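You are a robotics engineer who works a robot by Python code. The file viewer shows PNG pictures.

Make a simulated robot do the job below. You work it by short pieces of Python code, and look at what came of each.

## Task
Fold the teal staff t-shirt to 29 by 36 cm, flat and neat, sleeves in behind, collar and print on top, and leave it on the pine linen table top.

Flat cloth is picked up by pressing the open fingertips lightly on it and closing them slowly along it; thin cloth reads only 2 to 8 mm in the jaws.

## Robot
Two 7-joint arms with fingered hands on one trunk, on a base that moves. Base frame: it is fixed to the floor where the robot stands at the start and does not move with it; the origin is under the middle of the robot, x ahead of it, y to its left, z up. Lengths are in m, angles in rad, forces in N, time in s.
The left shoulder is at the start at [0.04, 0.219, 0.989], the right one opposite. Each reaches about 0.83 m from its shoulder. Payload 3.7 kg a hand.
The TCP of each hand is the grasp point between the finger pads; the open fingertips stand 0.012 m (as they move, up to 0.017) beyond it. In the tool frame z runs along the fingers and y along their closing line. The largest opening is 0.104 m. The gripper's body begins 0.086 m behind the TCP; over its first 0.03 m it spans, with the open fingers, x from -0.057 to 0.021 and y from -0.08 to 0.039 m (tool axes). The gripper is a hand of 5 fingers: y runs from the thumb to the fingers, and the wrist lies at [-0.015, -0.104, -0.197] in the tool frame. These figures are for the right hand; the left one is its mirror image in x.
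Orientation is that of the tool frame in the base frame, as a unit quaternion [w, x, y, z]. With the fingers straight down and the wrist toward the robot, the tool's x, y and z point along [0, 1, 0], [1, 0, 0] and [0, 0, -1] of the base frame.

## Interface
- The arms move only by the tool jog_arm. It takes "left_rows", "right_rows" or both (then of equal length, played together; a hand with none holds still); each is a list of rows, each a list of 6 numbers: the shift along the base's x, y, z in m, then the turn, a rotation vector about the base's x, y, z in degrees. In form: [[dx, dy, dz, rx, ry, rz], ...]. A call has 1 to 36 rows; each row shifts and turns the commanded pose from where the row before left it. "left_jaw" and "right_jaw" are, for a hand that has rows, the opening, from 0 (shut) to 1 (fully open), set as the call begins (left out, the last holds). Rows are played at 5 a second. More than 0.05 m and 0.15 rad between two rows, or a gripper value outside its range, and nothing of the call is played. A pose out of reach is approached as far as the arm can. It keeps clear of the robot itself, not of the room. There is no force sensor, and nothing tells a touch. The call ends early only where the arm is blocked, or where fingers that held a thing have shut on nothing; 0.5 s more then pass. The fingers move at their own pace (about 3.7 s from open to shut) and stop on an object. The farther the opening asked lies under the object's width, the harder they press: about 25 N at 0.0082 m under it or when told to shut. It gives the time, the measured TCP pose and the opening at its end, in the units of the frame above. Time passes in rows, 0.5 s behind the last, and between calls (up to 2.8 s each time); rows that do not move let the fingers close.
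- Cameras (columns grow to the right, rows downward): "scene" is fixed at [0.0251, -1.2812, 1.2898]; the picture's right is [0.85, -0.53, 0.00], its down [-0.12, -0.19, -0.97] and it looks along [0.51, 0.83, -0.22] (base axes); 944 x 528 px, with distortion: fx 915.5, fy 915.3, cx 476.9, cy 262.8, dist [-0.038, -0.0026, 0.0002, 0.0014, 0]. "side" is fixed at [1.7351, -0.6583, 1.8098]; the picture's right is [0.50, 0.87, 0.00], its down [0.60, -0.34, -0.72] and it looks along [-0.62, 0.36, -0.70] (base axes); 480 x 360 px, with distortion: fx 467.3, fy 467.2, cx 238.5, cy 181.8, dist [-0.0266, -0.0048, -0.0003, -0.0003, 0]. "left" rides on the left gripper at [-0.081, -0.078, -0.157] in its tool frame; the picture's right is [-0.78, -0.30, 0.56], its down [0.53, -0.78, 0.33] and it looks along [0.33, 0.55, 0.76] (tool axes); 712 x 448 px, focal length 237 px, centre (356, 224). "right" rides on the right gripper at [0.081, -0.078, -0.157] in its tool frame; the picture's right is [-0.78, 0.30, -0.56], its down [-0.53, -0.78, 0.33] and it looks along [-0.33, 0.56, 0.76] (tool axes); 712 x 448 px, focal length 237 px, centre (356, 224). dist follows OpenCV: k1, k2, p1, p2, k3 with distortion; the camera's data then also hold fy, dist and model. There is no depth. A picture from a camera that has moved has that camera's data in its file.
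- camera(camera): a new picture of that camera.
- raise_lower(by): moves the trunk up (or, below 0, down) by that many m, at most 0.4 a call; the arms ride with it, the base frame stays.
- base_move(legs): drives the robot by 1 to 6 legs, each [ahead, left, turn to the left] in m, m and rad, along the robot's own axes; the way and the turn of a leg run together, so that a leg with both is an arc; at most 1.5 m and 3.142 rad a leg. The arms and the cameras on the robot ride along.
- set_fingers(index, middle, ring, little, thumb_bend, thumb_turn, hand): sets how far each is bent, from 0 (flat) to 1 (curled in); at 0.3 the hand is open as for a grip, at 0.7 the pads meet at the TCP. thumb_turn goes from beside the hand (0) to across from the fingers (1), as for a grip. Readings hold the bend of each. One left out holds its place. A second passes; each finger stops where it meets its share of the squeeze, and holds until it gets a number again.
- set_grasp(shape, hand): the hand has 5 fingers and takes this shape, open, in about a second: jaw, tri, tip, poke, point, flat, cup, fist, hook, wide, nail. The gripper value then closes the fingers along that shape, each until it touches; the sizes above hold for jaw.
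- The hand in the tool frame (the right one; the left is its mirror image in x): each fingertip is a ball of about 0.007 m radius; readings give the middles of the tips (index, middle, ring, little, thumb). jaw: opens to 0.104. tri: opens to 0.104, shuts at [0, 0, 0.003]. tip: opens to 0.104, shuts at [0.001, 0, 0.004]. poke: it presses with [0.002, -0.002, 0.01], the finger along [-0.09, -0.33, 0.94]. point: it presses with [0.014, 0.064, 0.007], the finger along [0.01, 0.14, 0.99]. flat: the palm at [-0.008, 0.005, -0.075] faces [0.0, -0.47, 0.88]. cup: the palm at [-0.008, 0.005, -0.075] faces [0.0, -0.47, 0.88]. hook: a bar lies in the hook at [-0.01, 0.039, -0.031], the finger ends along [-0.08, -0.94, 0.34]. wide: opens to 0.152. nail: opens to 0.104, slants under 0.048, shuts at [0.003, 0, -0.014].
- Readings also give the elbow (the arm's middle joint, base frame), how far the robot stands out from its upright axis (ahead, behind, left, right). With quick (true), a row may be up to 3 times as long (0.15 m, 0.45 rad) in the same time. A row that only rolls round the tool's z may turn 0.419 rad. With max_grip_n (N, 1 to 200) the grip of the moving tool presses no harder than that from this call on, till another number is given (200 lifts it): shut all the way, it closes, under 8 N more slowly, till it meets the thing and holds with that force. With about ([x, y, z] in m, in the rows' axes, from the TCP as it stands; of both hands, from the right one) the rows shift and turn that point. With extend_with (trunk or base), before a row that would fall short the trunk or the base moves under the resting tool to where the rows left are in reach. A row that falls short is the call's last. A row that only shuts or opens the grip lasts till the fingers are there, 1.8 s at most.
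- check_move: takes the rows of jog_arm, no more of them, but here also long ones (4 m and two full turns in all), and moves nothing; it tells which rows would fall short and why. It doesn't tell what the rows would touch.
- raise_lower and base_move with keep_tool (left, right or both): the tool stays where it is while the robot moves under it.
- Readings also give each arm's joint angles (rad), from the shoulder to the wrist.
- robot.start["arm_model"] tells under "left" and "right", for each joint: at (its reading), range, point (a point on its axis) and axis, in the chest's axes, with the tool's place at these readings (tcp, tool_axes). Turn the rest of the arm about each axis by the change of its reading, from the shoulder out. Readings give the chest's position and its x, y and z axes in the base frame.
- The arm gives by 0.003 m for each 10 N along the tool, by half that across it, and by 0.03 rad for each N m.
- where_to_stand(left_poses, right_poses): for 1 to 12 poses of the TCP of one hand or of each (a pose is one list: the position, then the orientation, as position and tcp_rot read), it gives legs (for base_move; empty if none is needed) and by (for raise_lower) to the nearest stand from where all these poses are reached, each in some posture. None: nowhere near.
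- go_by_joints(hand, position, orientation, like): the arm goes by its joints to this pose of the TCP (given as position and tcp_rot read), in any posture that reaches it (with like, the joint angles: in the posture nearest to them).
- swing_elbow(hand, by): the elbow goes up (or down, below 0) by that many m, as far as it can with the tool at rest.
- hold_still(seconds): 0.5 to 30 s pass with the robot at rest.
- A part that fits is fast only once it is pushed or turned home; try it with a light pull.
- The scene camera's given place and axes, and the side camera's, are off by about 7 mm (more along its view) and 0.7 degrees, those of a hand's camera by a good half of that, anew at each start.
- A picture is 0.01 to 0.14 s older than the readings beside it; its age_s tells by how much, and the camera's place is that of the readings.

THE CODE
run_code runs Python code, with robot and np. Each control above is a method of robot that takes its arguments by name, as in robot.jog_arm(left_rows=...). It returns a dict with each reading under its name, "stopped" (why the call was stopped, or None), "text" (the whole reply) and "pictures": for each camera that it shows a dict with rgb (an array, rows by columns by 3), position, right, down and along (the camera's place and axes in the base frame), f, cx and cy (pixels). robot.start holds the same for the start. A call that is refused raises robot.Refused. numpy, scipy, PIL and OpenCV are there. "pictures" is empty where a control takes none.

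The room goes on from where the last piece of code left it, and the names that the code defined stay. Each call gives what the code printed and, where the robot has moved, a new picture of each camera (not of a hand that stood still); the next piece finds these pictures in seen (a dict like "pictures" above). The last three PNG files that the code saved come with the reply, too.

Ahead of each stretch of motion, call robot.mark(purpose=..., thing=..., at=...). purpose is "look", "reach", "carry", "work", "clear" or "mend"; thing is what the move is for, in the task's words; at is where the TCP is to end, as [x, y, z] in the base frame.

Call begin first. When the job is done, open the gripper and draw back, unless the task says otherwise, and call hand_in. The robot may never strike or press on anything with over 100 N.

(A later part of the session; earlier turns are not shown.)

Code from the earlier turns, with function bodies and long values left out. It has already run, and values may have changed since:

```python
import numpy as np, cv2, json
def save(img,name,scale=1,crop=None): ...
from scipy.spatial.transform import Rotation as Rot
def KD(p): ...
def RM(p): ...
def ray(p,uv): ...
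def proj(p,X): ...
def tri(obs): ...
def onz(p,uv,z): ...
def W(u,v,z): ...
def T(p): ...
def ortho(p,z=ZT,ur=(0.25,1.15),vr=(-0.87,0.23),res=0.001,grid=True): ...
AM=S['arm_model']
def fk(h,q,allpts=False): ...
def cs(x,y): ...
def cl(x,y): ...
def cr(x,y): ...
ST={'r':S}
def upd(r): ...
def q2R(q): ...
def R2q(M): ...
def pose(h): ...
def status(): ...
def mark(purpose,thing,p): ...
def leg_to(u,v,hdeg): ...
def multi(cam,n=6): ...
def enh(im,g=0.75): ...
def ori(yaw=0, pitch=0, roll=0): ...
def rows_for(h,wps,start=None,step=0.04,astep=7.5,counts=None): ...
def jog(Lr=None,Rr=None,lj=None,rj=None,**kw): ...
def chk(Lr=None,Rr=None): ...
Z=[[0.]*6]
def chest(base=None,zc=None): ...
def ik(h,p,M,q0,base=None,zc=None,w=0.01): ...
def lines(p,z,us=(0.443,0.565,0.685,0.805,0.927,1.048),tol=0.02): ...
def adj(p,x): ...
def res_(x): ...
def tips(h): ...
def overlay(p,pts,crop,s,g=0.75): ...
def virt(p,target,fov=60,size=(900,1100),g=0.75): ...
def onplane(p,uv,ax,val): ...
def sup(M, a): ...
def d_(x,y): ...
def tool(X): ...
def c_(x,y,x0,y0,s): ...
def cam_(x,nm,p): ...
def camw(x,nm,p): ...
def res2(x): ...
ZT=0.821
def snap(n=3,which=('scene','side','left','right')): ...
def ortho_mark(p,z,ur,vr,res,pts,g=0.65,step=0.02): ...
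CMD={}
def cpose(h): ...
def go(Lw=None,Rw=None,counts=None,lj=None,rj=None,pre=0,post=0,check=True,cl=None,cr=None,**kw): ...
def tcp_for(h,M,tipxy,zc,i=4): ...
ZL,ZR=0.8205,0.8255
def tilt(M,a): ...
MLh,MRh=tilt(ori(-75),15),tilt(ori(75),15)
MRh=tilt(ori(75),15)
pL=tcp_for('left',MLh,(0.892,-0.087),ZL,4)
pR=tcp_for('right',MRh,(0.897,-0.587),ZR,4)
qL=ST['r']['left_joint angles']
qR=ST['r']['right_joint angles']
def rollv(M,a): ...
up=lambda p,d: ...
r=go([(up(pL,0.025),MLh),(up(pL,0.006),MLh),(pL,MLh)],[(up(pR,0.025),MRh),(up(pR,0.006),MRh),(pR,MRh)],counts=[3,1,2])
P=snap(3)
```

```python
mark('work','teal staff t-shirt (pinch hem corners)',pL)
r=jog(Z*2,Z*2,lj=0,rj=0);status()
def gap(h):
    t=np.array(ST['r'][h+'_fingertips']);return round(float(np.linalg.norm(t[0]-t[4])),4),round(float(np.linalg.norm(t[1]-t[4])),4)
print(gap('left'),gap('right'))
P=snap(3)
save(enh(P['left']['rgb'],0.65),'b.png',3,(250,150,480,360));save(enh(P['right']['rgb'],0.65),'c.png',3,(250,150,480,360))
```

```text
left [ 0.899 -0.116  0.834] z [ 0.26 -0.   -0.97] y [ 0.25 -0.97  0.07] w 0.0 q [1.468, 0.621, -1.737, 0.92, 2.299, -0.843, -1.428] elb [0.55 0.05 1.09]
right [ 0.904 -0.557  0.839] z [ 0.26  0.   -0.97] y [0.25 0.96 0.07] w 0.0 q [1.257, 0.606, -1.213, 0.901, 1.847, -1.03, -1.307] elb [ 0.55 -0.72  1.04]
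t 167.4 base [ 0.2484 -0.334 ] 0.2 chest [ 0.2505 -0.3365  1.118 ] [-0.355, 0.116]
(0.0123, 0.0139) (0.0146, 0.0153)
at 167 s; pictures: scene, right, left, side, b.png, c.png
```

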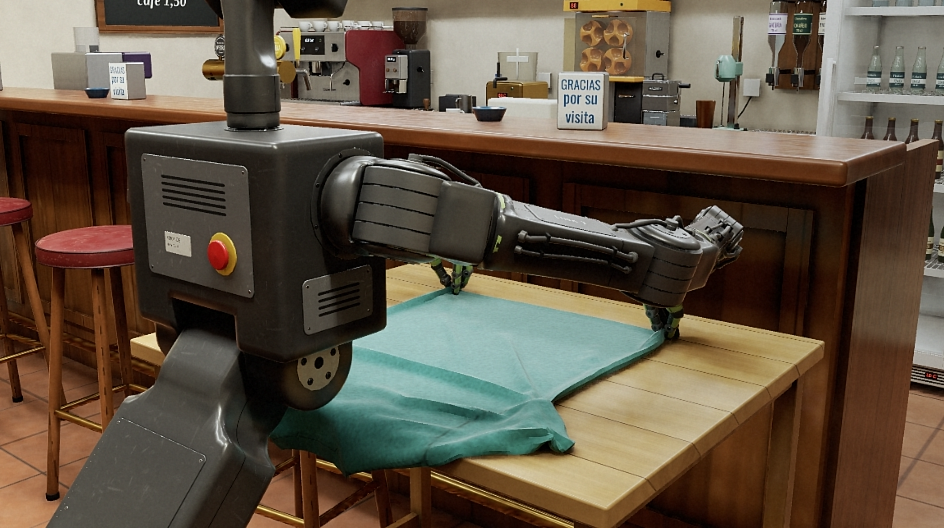

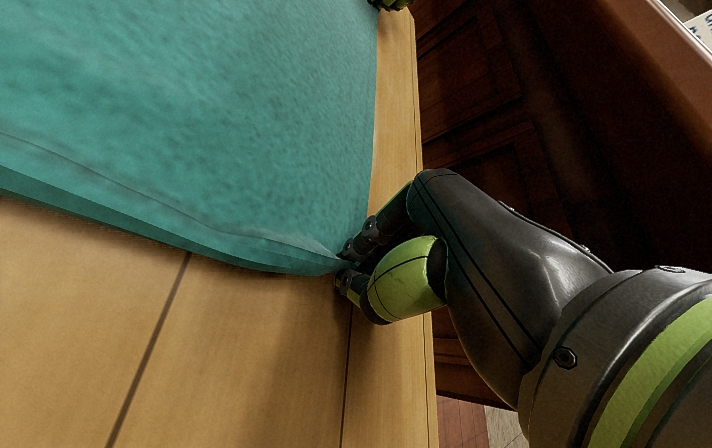

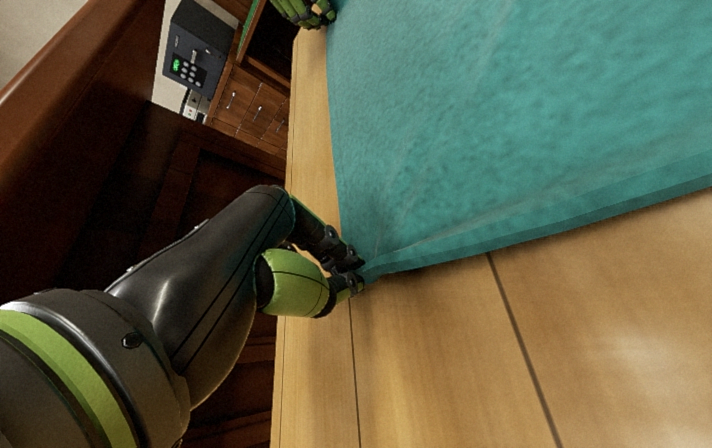

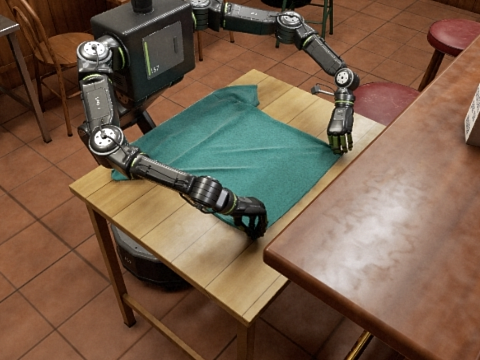

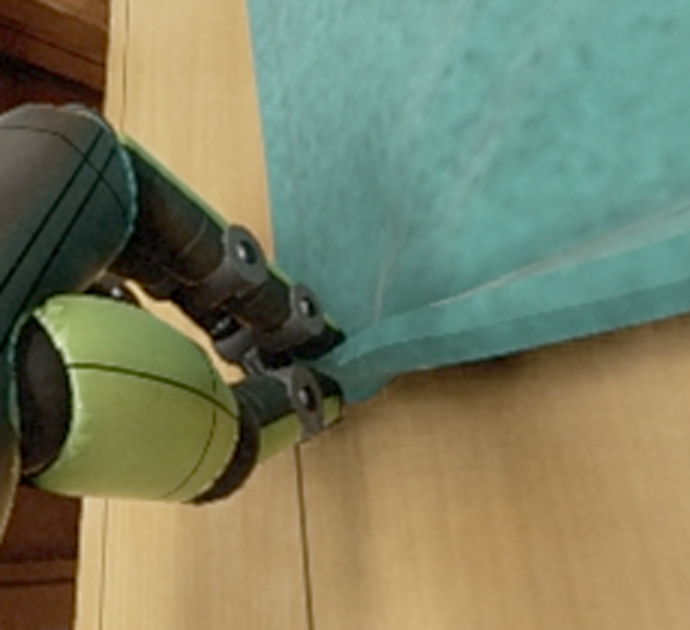

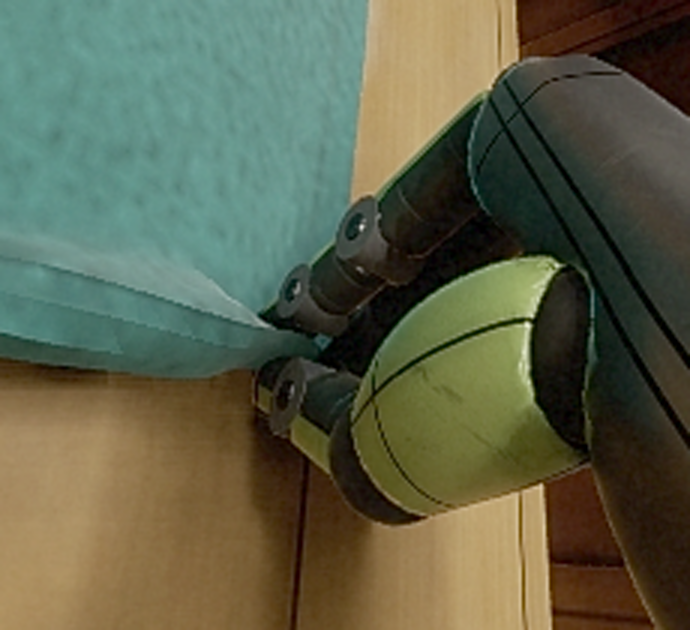

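```python
ML1=tilt(ori(-72),30);MR1=tilt(ori(72),30)
mark('work','teal staff t-shirt (draw it flat on to the table)',(0.982,-0.115,0.848))
r=go([((0.91,-0.115,0.848),tilt(ori(-75),18)),((0.982,-0.116,0.848),ML1)],[((0.915,-0.558,0.853),tilt(ori(75),18)),((0.987,-0.558,0.853),MR1)],counts=[2,6])
print(gap('left'),gap('right'))
P=snap(3)
save(ortho(P['side']),'a.png')
save(virt(P['left'],(0.6,-0.3,0.82),70,(1100,800))['rgb'],'b.png');save(virt(P['right'],(0.6,-0.38,0.82),70,(1100,800))['rgb'],'c.png')
```

```text
8 rows: every row is in reach
left [ 0.983 -0.117  0.846] z [ 0.5   0.   -0.86] y [ 0.27 -0.95  0.15] w 0.0 q [1.374, 0.443, -1.525, 0.567, 2.314, -0.768, -1.73] elb [0.58 0.   1.06]
right [ 0.988 -0.558  0.851] z [ 0.5   0.   -0.87] y [0.26 0.95 0.16] w 0.0 q [1.276, 0.4, -1.063, 0.51, 1.869, -0.899, -1.676] elb [ 0.58 -0.66  1.04]
t 169.6 base [ 0.2484 -0.334 ] 0.2 chest [ 0.2519 -0.3363  1.1182] [-0.355, 0.116]
(0.0143, 0.0145) (0.0147, 0.0159)
at 170 s; pictures: scene, right, left, side, a.png, b.png, c.png
```

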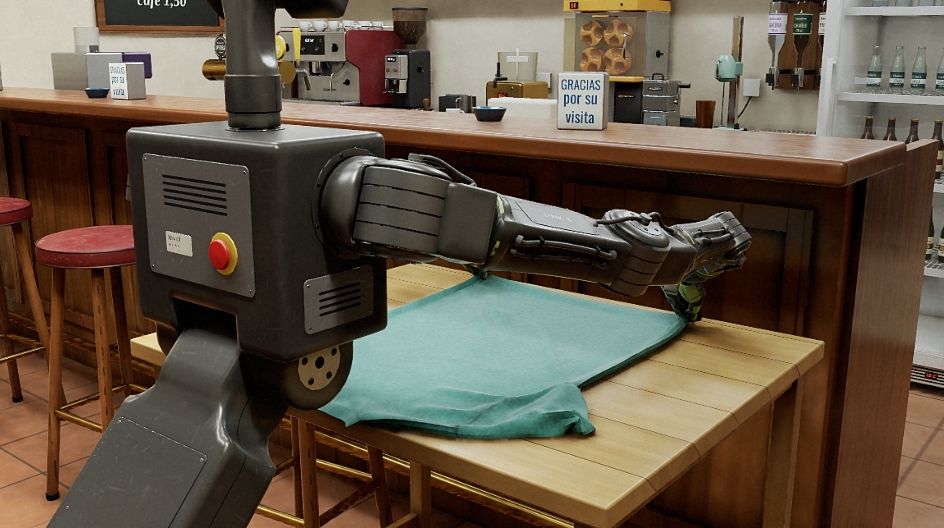

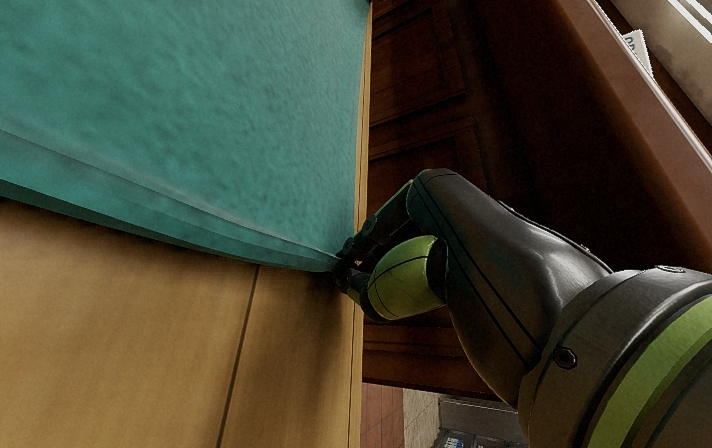

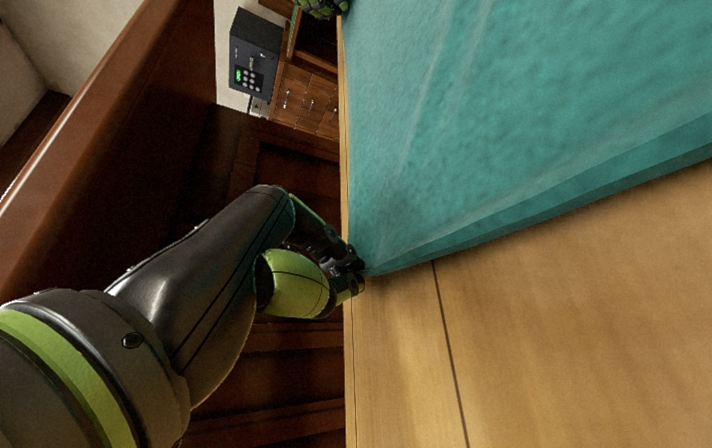

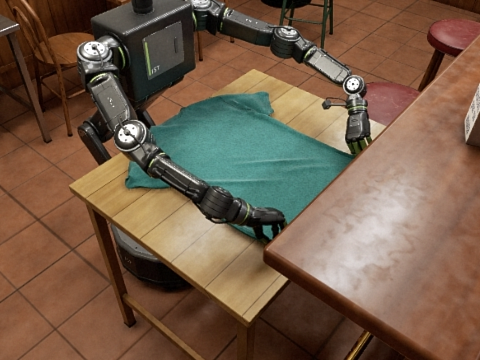

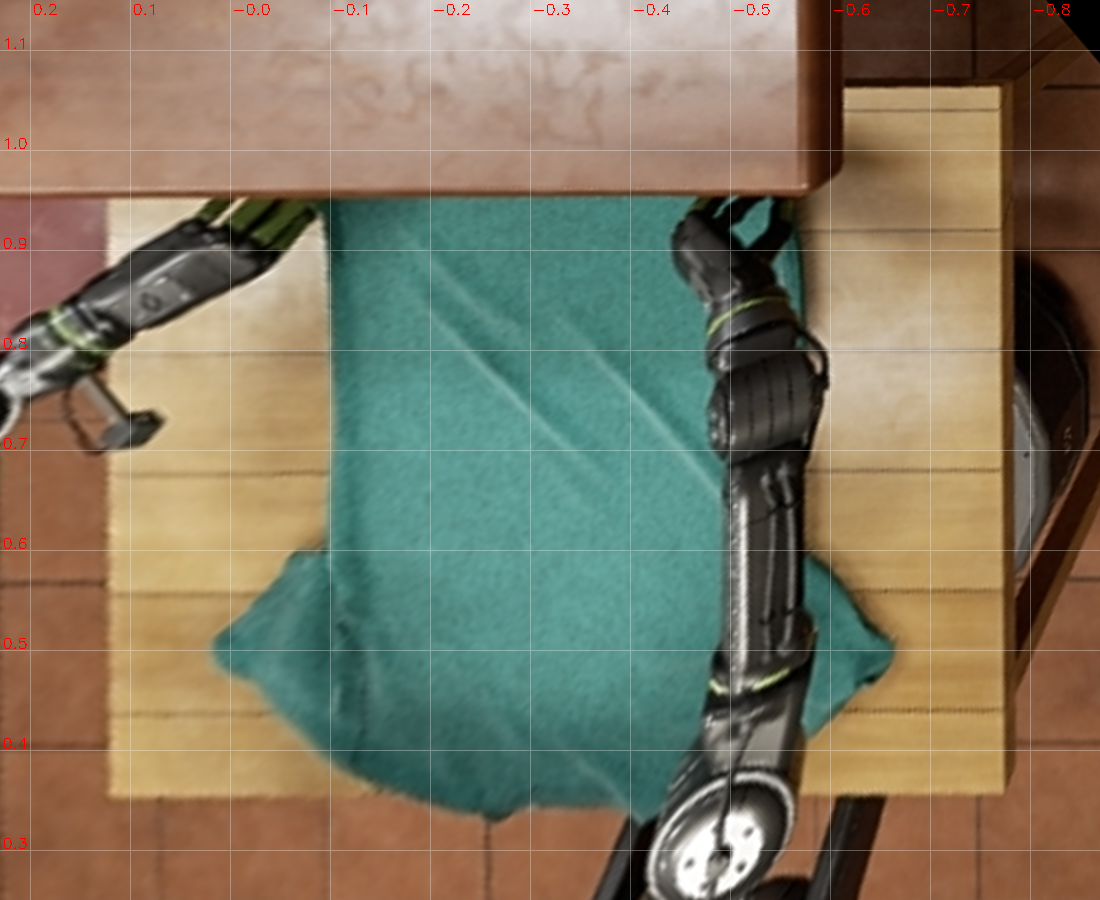

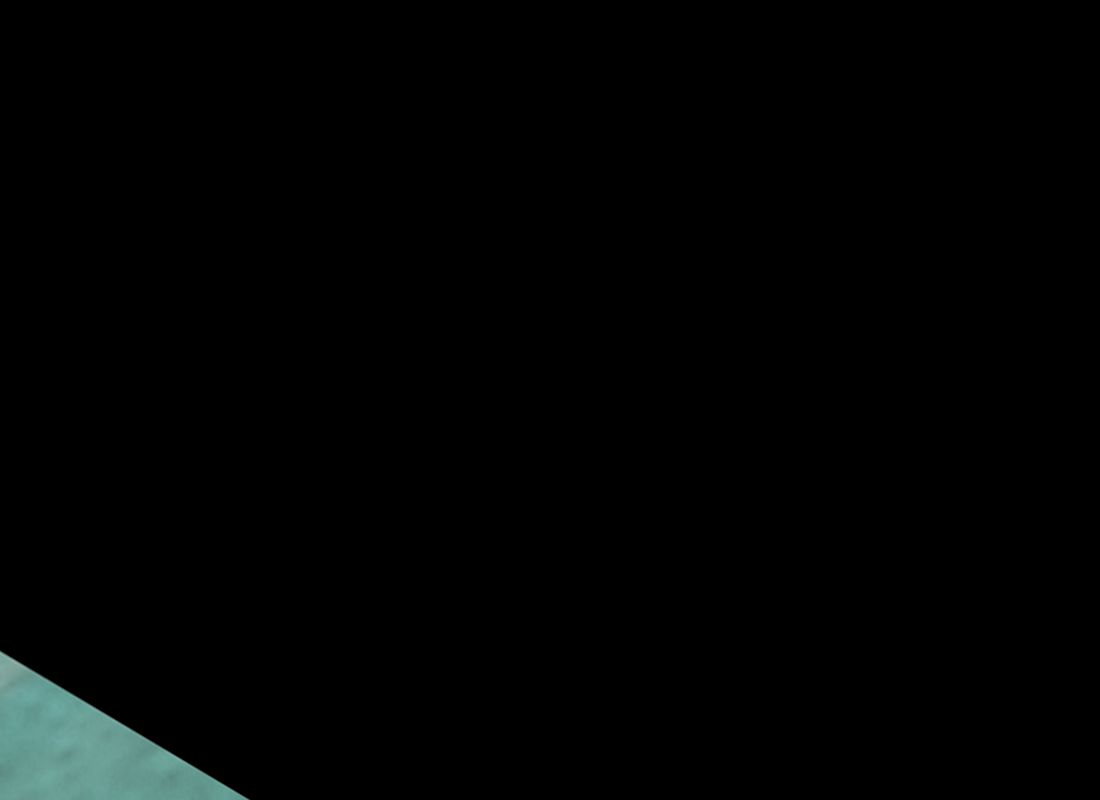

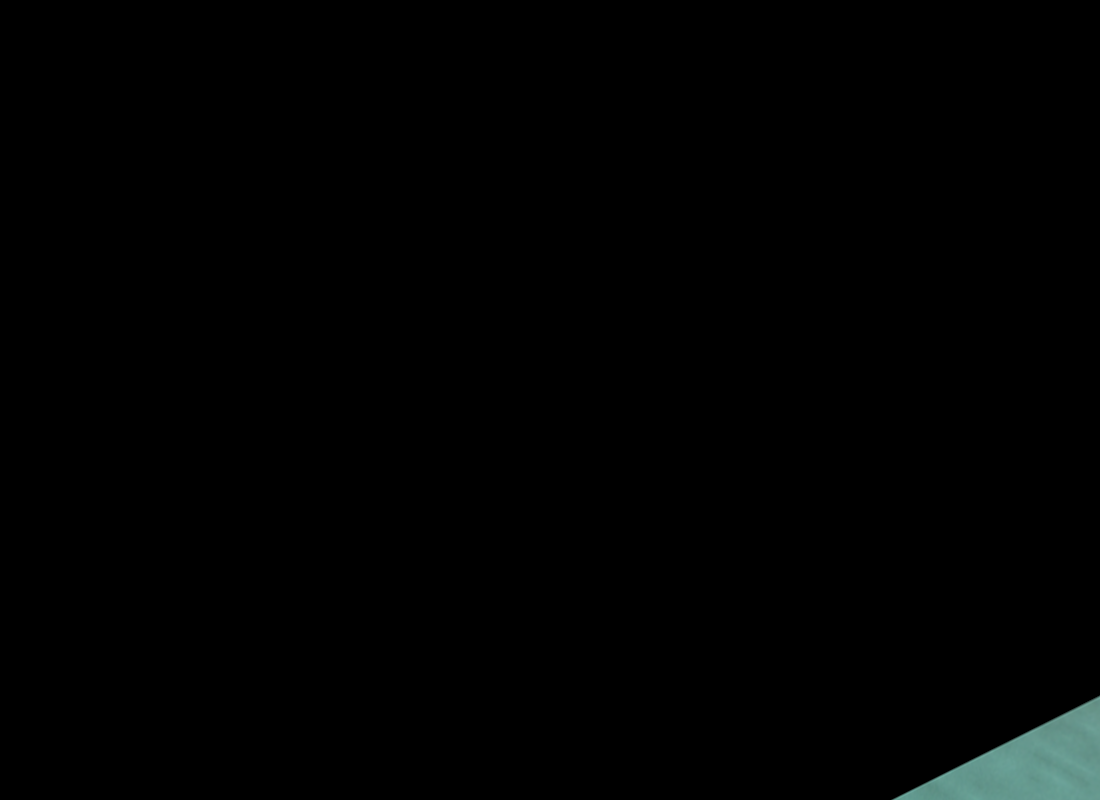

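```python
VC=-0.338
def mir(p,dz=0.005,du=0.005): return (p[0]+du,2*VC-p[1],p[2]+dz)
ML2=rollv(tilt(ori(-68),33),14);MR2=rollv(tilt(ori(68),33),-14)
def slerp(A,B,t): return Rot.from_rotvec(t*Rot.from_matrix(B@A.T).as_rotvec()).as_matrix()@A
pts=[(0.981,-0.128,0.873),(0.978,-0.152,0.893),(0.974,-0.183,0.899),(0.971,-0.213,0.891),(0.968,-0.237,0.873),(0.966,-0.253,0.852)]
Lw=[(p,slerp(ML1,ML2,(i+1)/6)) for i,p in enumerate(pts)];Rw=[(mir(p),slerp(MR1,MR2,(i+1)/6)) for i,p in enumerate(pts)]
mark('work','teal staff t-shirt (fold the sides in at the hem)',pts[-1])
r=go(Lw,Rw,counts=[2,2,2,2,2,2])
print(gap('left'),gap('right'))
P=snap(3)
save(ortho(P['side']),'a.png')
save(enh(P['left']['rgb'],0.65),'b.png',1.6);save(enh(P['right']['rgb'],0.65),'c.png',1.6)
```

```text
12 rows: every row is in reach
left [ 0.967 -0.253  0.851] z [ 0.55  0.2  -0.81] y [ 0.31 -0.95 -0.02] w 0.0 q [1.648, 0.257, -2.143, 0.96, 1.946, -0.325, -0.862] elb [ 0.6  -0.05  1.13]
right [ 0.972 -0.423  0.856] z [ 0.55 -0.2  -0.81] y [ 0.31  0.95 -0.02] w 0.0 q [1.368, 0.332, -1.471, 0.948, 1.346, -0.639, -0.829] elb [ 0.59 -0.64  1.06]
t 173.0 base [ 0.2484 -0.334 ] 0.2 chest [ 0.2519 -0.3364  1.1179] [-0.355, 0.116]
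(0.0143, 0.0145) (0.0147, 0.0159)
at 174 s; pictures: scene, right, left, side, a.png, b.png, c.png
```

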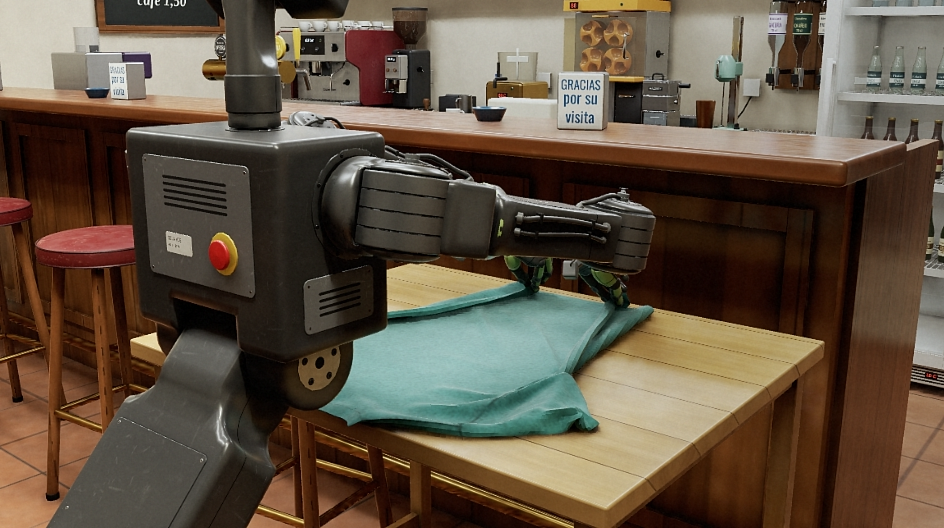

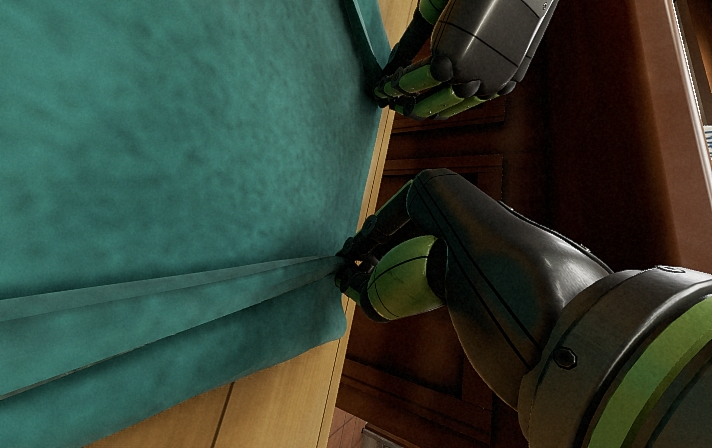

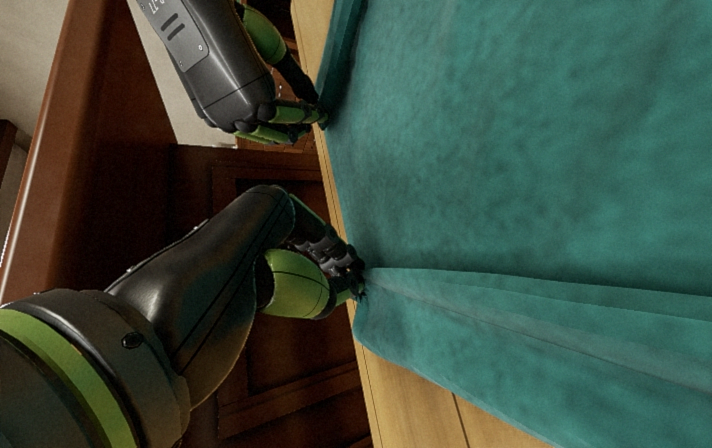

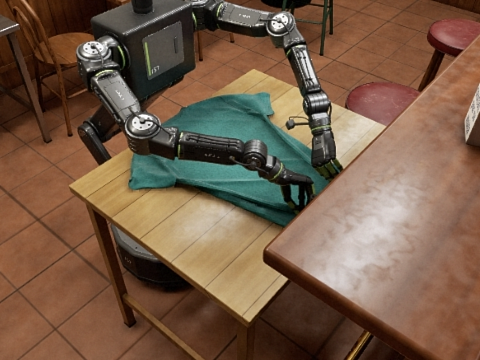

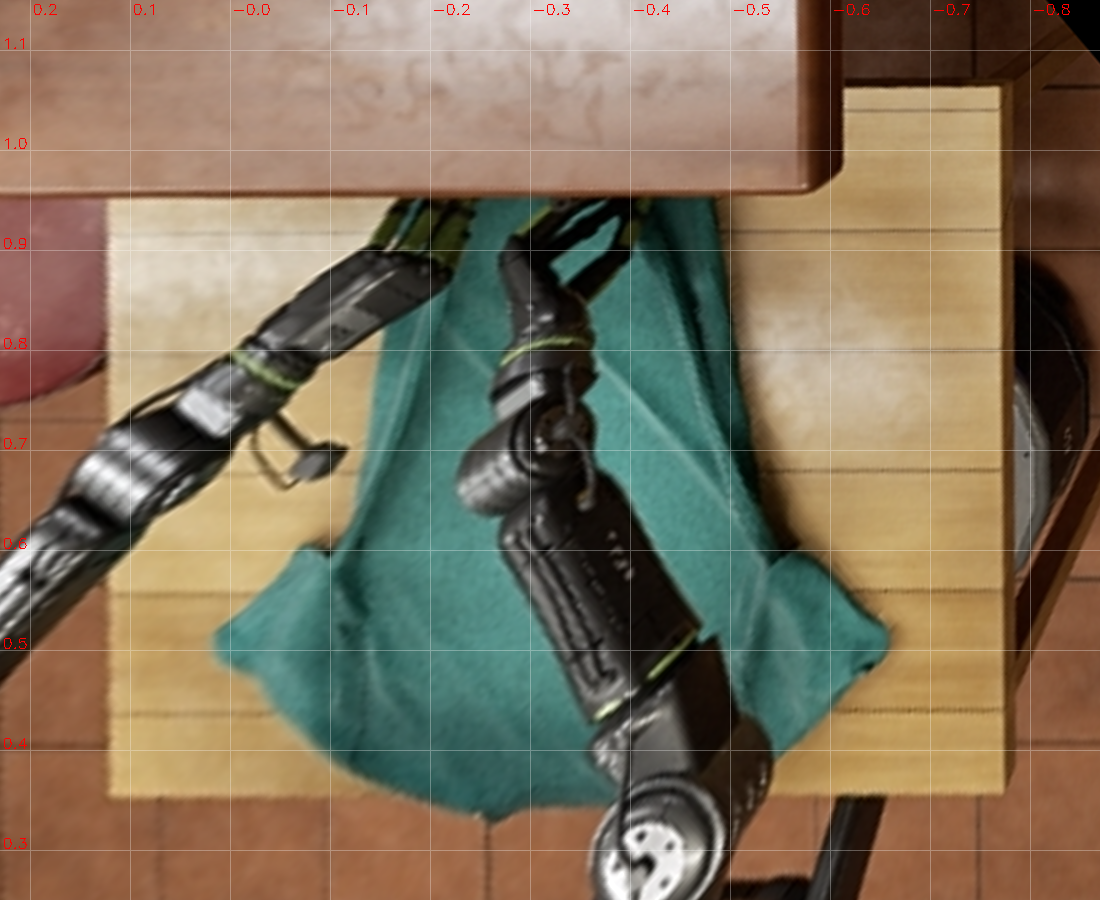

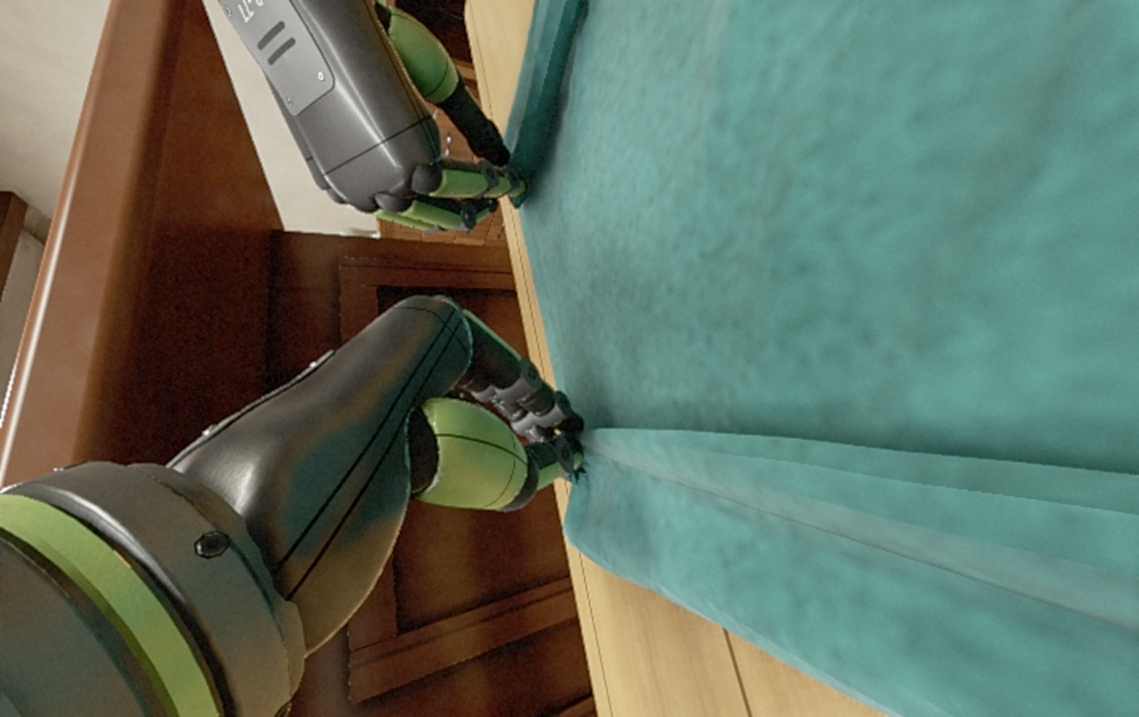

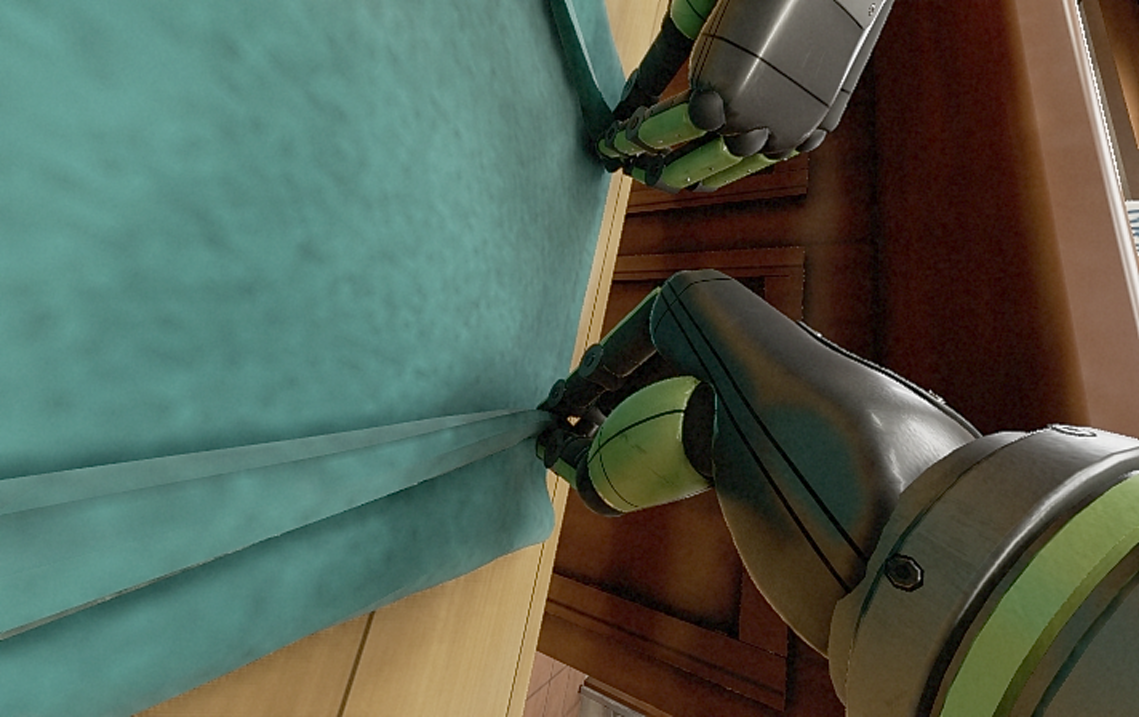

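```python
status();print(gap('left'),gap('right'))
P=snap(3)
save(ortho_mark(P['left'],ZT+0.008,(0.80,1.08),(-0.42,-0.10),0.0004,[]),'a.png')
save(ortho_mark(P['right'],ZT+0.008,(0.80,1.08),(-0.58,-0.26),0.0004,[]),'b.png')
save(enh(P['scene']['rgb'],0.75),'c.png',3,(370,240,700,460))
```

```text
left [ 0.967 -0.253  0.851] z [ 0.55  0.2  -0.81] y [ 0.31 -0.95 -0.02] w 0.0 q [1.648, 0.257, -2.143, 0.96, 1.946, -0.325, -0.862] elb [ 0.6  -0.05  1.13]
right [ 0.972 -0.423  0.856] z [ 0.55 -0.2  -0.81] y [ 0.31  0.95 -0.02] w 0.0 q [1.368, 0.332, -1.471, 0.948, 1.346, -0.639, -0.829] elb [ 0.59 -0.64  1.06]
t 173.0 base [ 0.2484 -0.334 ] 0.2 chest [ 0.2519 -0.3364  1.1179] [-0.355, 0.116]
(0.0143, 0.0145) (0.0147, 0.0159)
at 174 s; pictures: a.png, b.png, c.png
```

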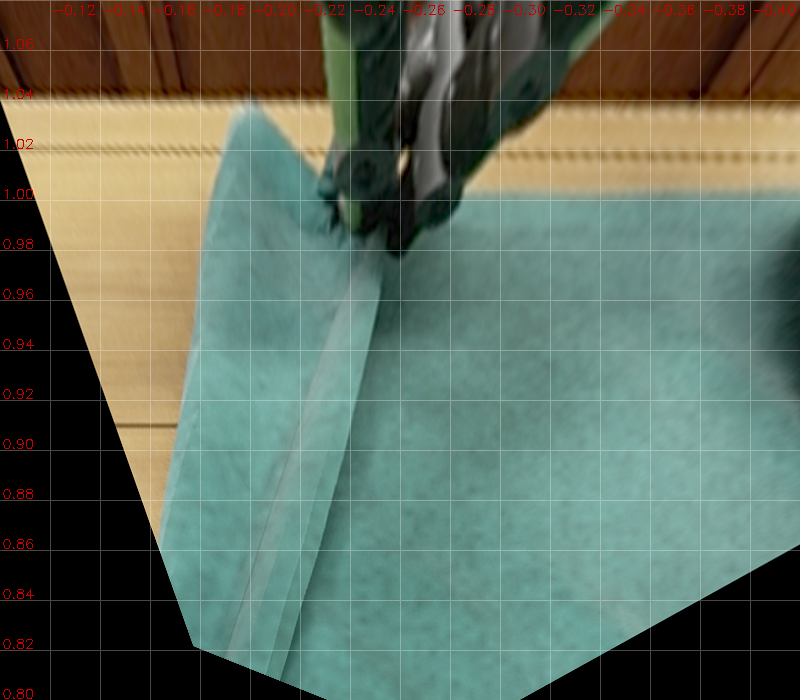

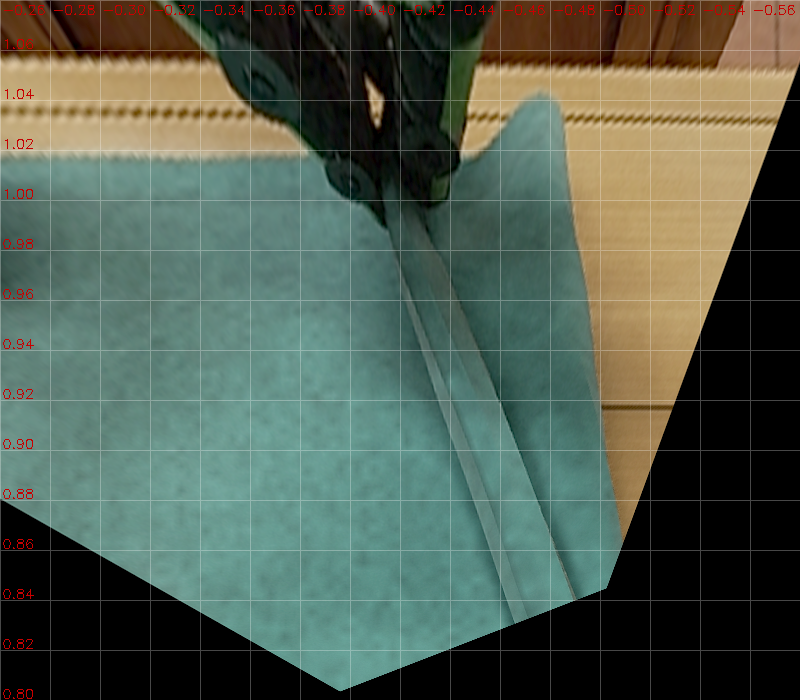

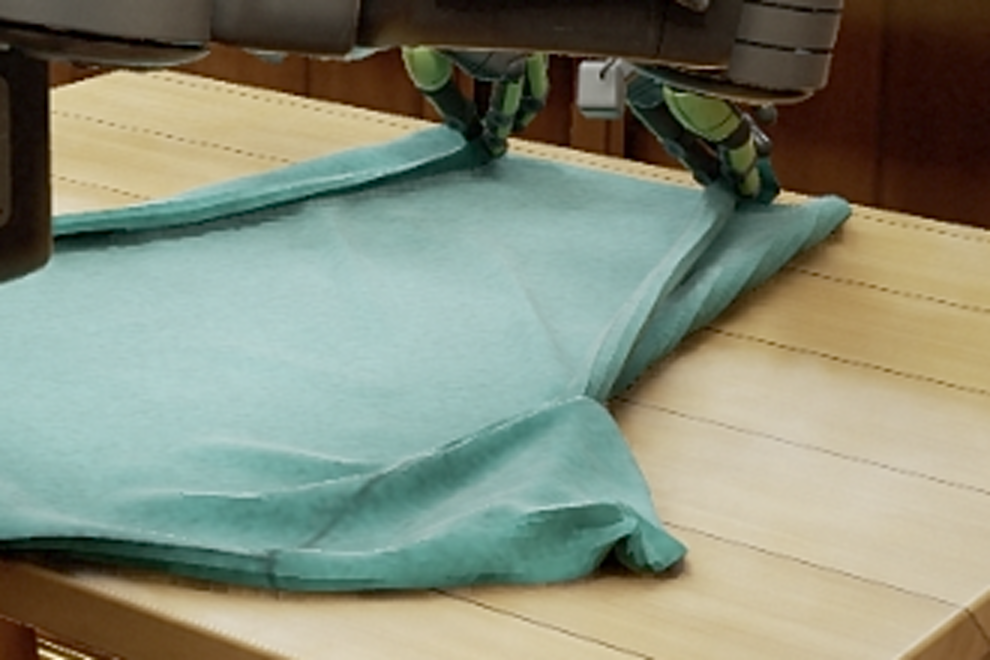

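```python
ML3=tilt(ori(-70),31);MR3=tilt(ori(70),31)
a=(0.966,-0.262,0.849);b=(0.963,-0.273,0.850);c=(0.945,-0.268,0.885);d=(0.90,-0.24,0.93)
mark('clear','teal staff t-shirt (hem corners)',d)
Lw=[(a,slerp(ML2,ML3,0.5)),(b,ML3),(c,ML3),(d,tilt(ori(-73),24))]
Rw=[(mir(a),slerp(MR2,MR3,0.5)),(mir(b),MR3),(mir(c),MR3),(mir(d),tilt(ori(73),24))]
r=go(Lw,Rw,counts=[4,3,2,2],lj=0.33,rj=0.33)
P=snap(3)
save(ortho_mark(P['left'],ZT+0.008,(0.75,1.08),(-0.46,-0.06),0.0005,[]),'a.png')
save(ortho_mark(P['right'],ZT+0.008,(0.75,1.08),(-0.62,-0.22),0.0005,[]),'b.png')
save(enh(P['scene']['rgb'],0.75),'c.png',3,(370,240,700,460))
```

```text
11 rows: every row is in reach
left [ 0.899 -0.241  0.929] z [ 0.41 -0.   -0.91] y [ 0.27 -0.96  0.12] w 0.0347 q [1.773, 0.531, -1.977, 1.281, 2.131, -0.506, -0.932] elb [0.57 0.03 1.17]
right [ 0.905 -0.436  0.933] z [ 0.41  0.   -0.91] y [0.27 0.96 0.12] w 0.0344 q [1.428, 0.564, -1.347, 1.257, 1.607, -0.834, -0.808] elb [ 0.57 -0.71  1.08]
t 176.8 base [ 0.2484 -0.334 ] 0.2 chest [ 0.2515 -0.3364  1.1179] [-0.355, 0.116]
at 177 s; pictures: scene, right, left, side, a.png, b.png, c.png
```

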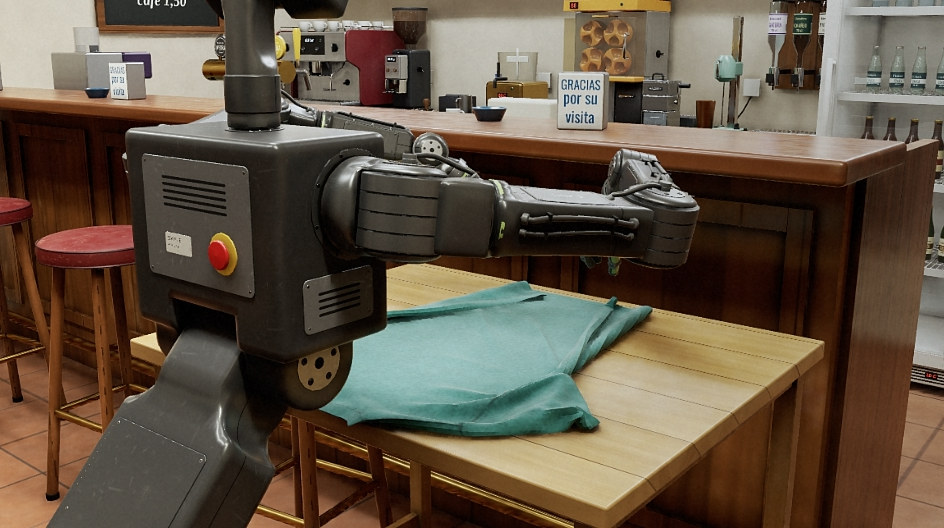

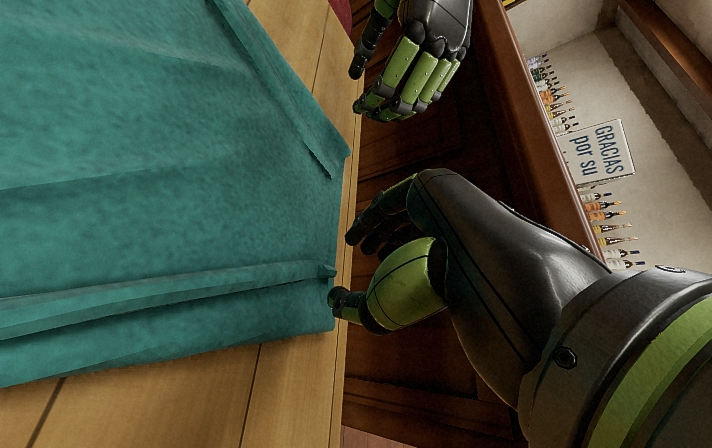

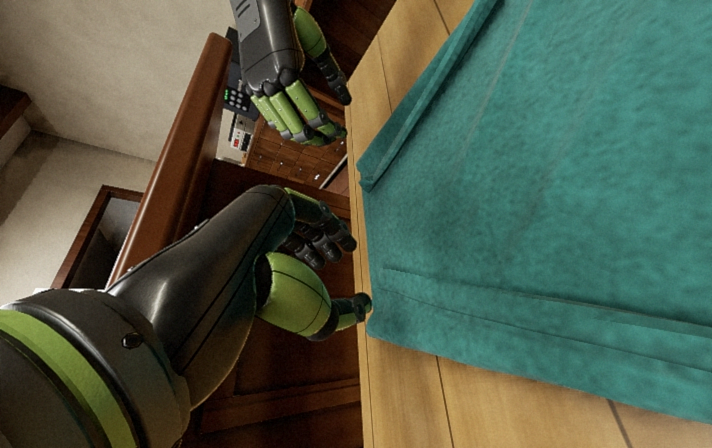

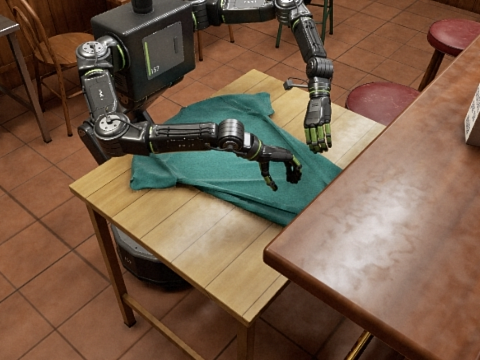

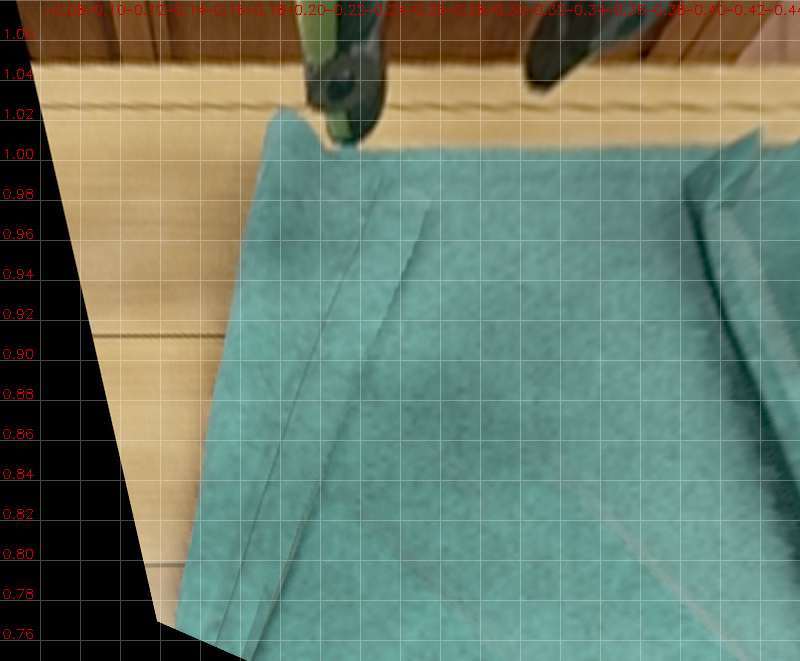

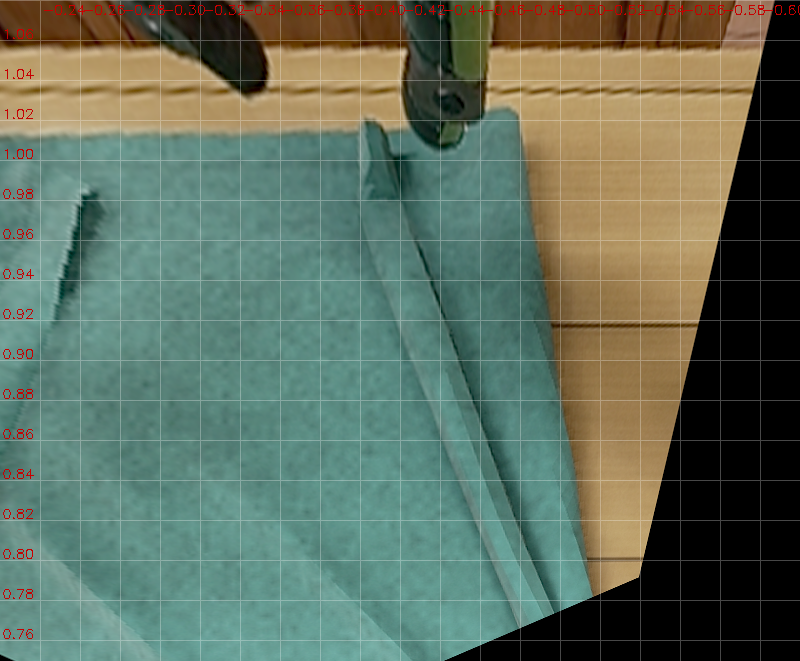

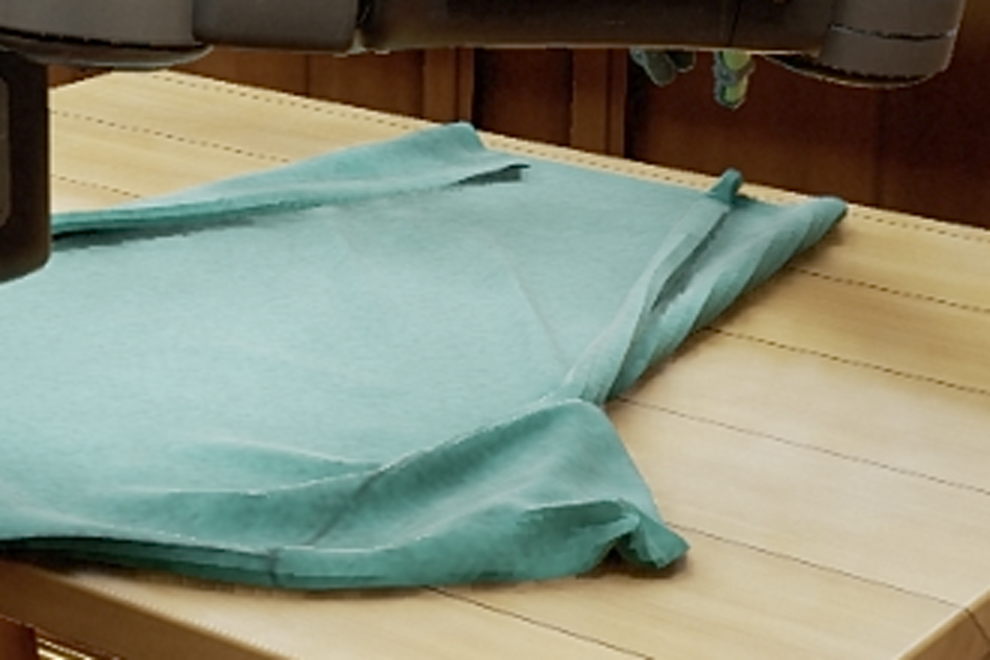

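```python
save(ortho_mark(P['side'],ZT+0.008,(0.28,0.80),(-0.74,0.08),0.0006,[],step=0.04),'a.png')
save(ortho_mark(P['scene'],ZT+0.008,(0.30,0.70),(-0.74,-0.34),0.0005,[]),'b.png')
qL=ST['r']['left_joint angles'];qR=ST['r']['right_joint angles']
for yaw in (-75,-90,-105):
  for tl in (0,12):
    q=qL;print('yaw',yaw,'tilt',tl)
    for p,M in [((0.72,-0.08,0.93),tilt(ori((-73+yaw)/2),(24+tl)/2)),((0.51,0.005,0.833),tilt(ori(yaw),tl)),((0.51,-0.19,1.0),rollv(tilt(ori(yaw),tl),10)),((0.51,-0.38,0.85),rollv(tilt(ori(yaw),tl),20))]:
        q,e,el=ik('left',p,M,q);print('  ',np.round(p,3),'err %.4f'%e,q.round(2),el.round(2),'cam',(np.array(p)+M@[-0.081,-0.078,-0.157]).round(2))
```

```text
yaw -75 tilt 0
   [ 0.72 -0.08  0.93] err 0.0005 [ 1.95  1.19 -2.03  1.84  2.09 -0.8  -0.95] [0.42 0.17 1.16] cam [ 0.59 -0.03  1.06]
   [0.51  0.005 0.833] err 0.0005 [ 1.77  1.84 -2.06  2.17  1.96 -1.03 -1.17] [0.22 0.19 1.1 ] cam [0.41 0.06 0.99]
   [ 0.51 -0.19  1.  ] err 0.0041 [ 2.22  1.11 -1.82  2.49  1.96 -1.08  0.02] [0.42 0.16 1.21] cam [ 0.41 -0.16  1.16]
   [ 0.51 -0.38  0.85] err 0.0011 [ 1.75  0.13 -1.88  2.19  1.25 -1.07  0.81] [ 0.6  -0.09  1.17] cam [ 0.41 -0.38  1.02]
yaw -75 tilt 12
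   [ 0.72 -0.08  0.93] err 0.0006 [ 1.94  1.25 -2.03  1.92  2.   -0.71 -0.95] [0.4  0.18 1.15] cam [ 0.58 -0.03  1.05]
   [0.51  0.005 0.833] err 0.0006 [ 1.74  1.98 -2.06  2.26  1.92 -0.89 -1.34] [0.18 0.18 1.09] cam [0.38 0.06 0.97]
   [ 0.51 -0.19  1.  ] err 0.0360 [ 2.25  1.11 -1.81  2.49  1.88 -1.06 -0.04] [0.41 0.16 1.21] cam [ 0.38 -0.16  1.14]
   [ 0.51 -0.38  0.85] err 0.0013 [ 1.7   0.08 -1.86  2.29  1.01 -1.26  0.9 ] [ 0.61 -0.11  1.15] cam [ 0.38 -0.37  0.99]
yaw -90 tilt 0
   [ 0.72 -0.08  0.93] err 0.0004 [ 1.92  1.16 -2.    1.78  2.16 -0.88 -1.11] [0.42 0.17 1.16] cam [ 0.6  -0.01  1.06]
   [0.51  0.005 0.833] err 0.0004 [ 1.78  1.74 -2.07  2.1   2.04 -1.15 -1.4 ] [0.26 0.2  1.1 ] cam [0.43 0.08 0.99]
   [ 0.51 -0.19  1.  ] err 0.0010 [ 2.21  1.08 -1.86  2.42  2.12 -1.09 -0.33] [0.43 0.16 1.21] cam [ 0.43 -0.14  1.17]
   [ 0.51 -0.38  0.85] err 0.0011 [ 1.79  0.15 -1.93  2.11  1.48 -0.91  0.41] [ 0.6  -0.09  1.18] cam [ 0.43 -0.36  1.02]
yaw -90 tilt 12
   [ 0.72 -0.08  0.93] err 0.0005 [ 1.92  1.22 -2.    1.87  2.09 -0.79 -1.12] [0.41 0.18 1.15] cam [ 0.58 -0.01  1.05]
   [0.51  0.005 0.833] err 0.0005 [ 1.75  1.88 -2.04  2.21  1.98 -1.02 -1.53] [0.21 0.19 1.09] cam [0.4  0.08 0.97]
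   [ 0.51 -0.19  1.  ] err 0.0146 [ 2.22  1.11 -1.81  2.49  1.99 -1.07 -0.31] [0.42 0.16 1.21] cam [ 0.4  -0.14  1.15]
   [ 0.51 -0.38  0.85] err 0.0012 [ 1.72  0.12 -1.86  2.22  1.19 -1.1   0.54] [ 0.6  -0.1   1.16] cam [ 0.4  -0.35  1.01]
yaw -105 tilt 0
   [ 0.72 -0.08  0.93] err 0.0004 [ 1.9   1.13 -1.98  1.73  2.22 -0.97 -1.26] [0.44 0.16 1.16] cam [ 0.61 -0.    1.07]
   [0.51  0.005 0.833] err 0.0004 [ 1.78  1.63 -2.07  2.05  2.09 -1.27 -1.6 ] [0.29 0.2  1.11] cam [0.45 0.1  0.99]
   [ 0.51 -0.19  1.  ] err 0.0008 [ 2.18  1.02 -1.88  2.33  2.27 -1.15 -0.64] [0.44 0.14 1.22] cam [ 0.45 -0.12  1.17]
   [ 0.51 -0.38  0.85] err 0.0009 [ 1.87  0.11 -2.01  2.02  1.81 -0.78 -0.07] [ 0.6 -0.1  1.2] cam [ 0.45 -0.34  1.03]
yaw -105 tilt 12
   [ 0.72 -0.08  0.93] err 0.0005 [ 1.91  1.18 -1.98  1.81  2.15 -0.88 -1.26] [0.42 0.17 1.16] cam [ 0.59 -0.    1.05]
   [0.51  0.005 0.833] err 0.0005 [ 1.76  1.78 -2.04  2.17  1.99 -1.15 -1.69] [0.24 0.2  1.1 ] cam [0.42 0.1  0.97]
   [ 0.51 -0.19  1.  ] err 0.0011 [ 2.2   1.07 -1.81  2.46  2.1  -1.11 -0.58] [0.43 0.15 1.21] cam [ 0.42 -0.12  1.16]
   [ 0.51 -0.38  0.85] err 0.0011 [ 1.79  0.11 -1.91  2.13  1.45 -0.96  0.15] [ 0.6  -0.1   1.18] cam [ 0.42 -0.34  1.02]
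at 177 s; pictures: a.png, b.png
```

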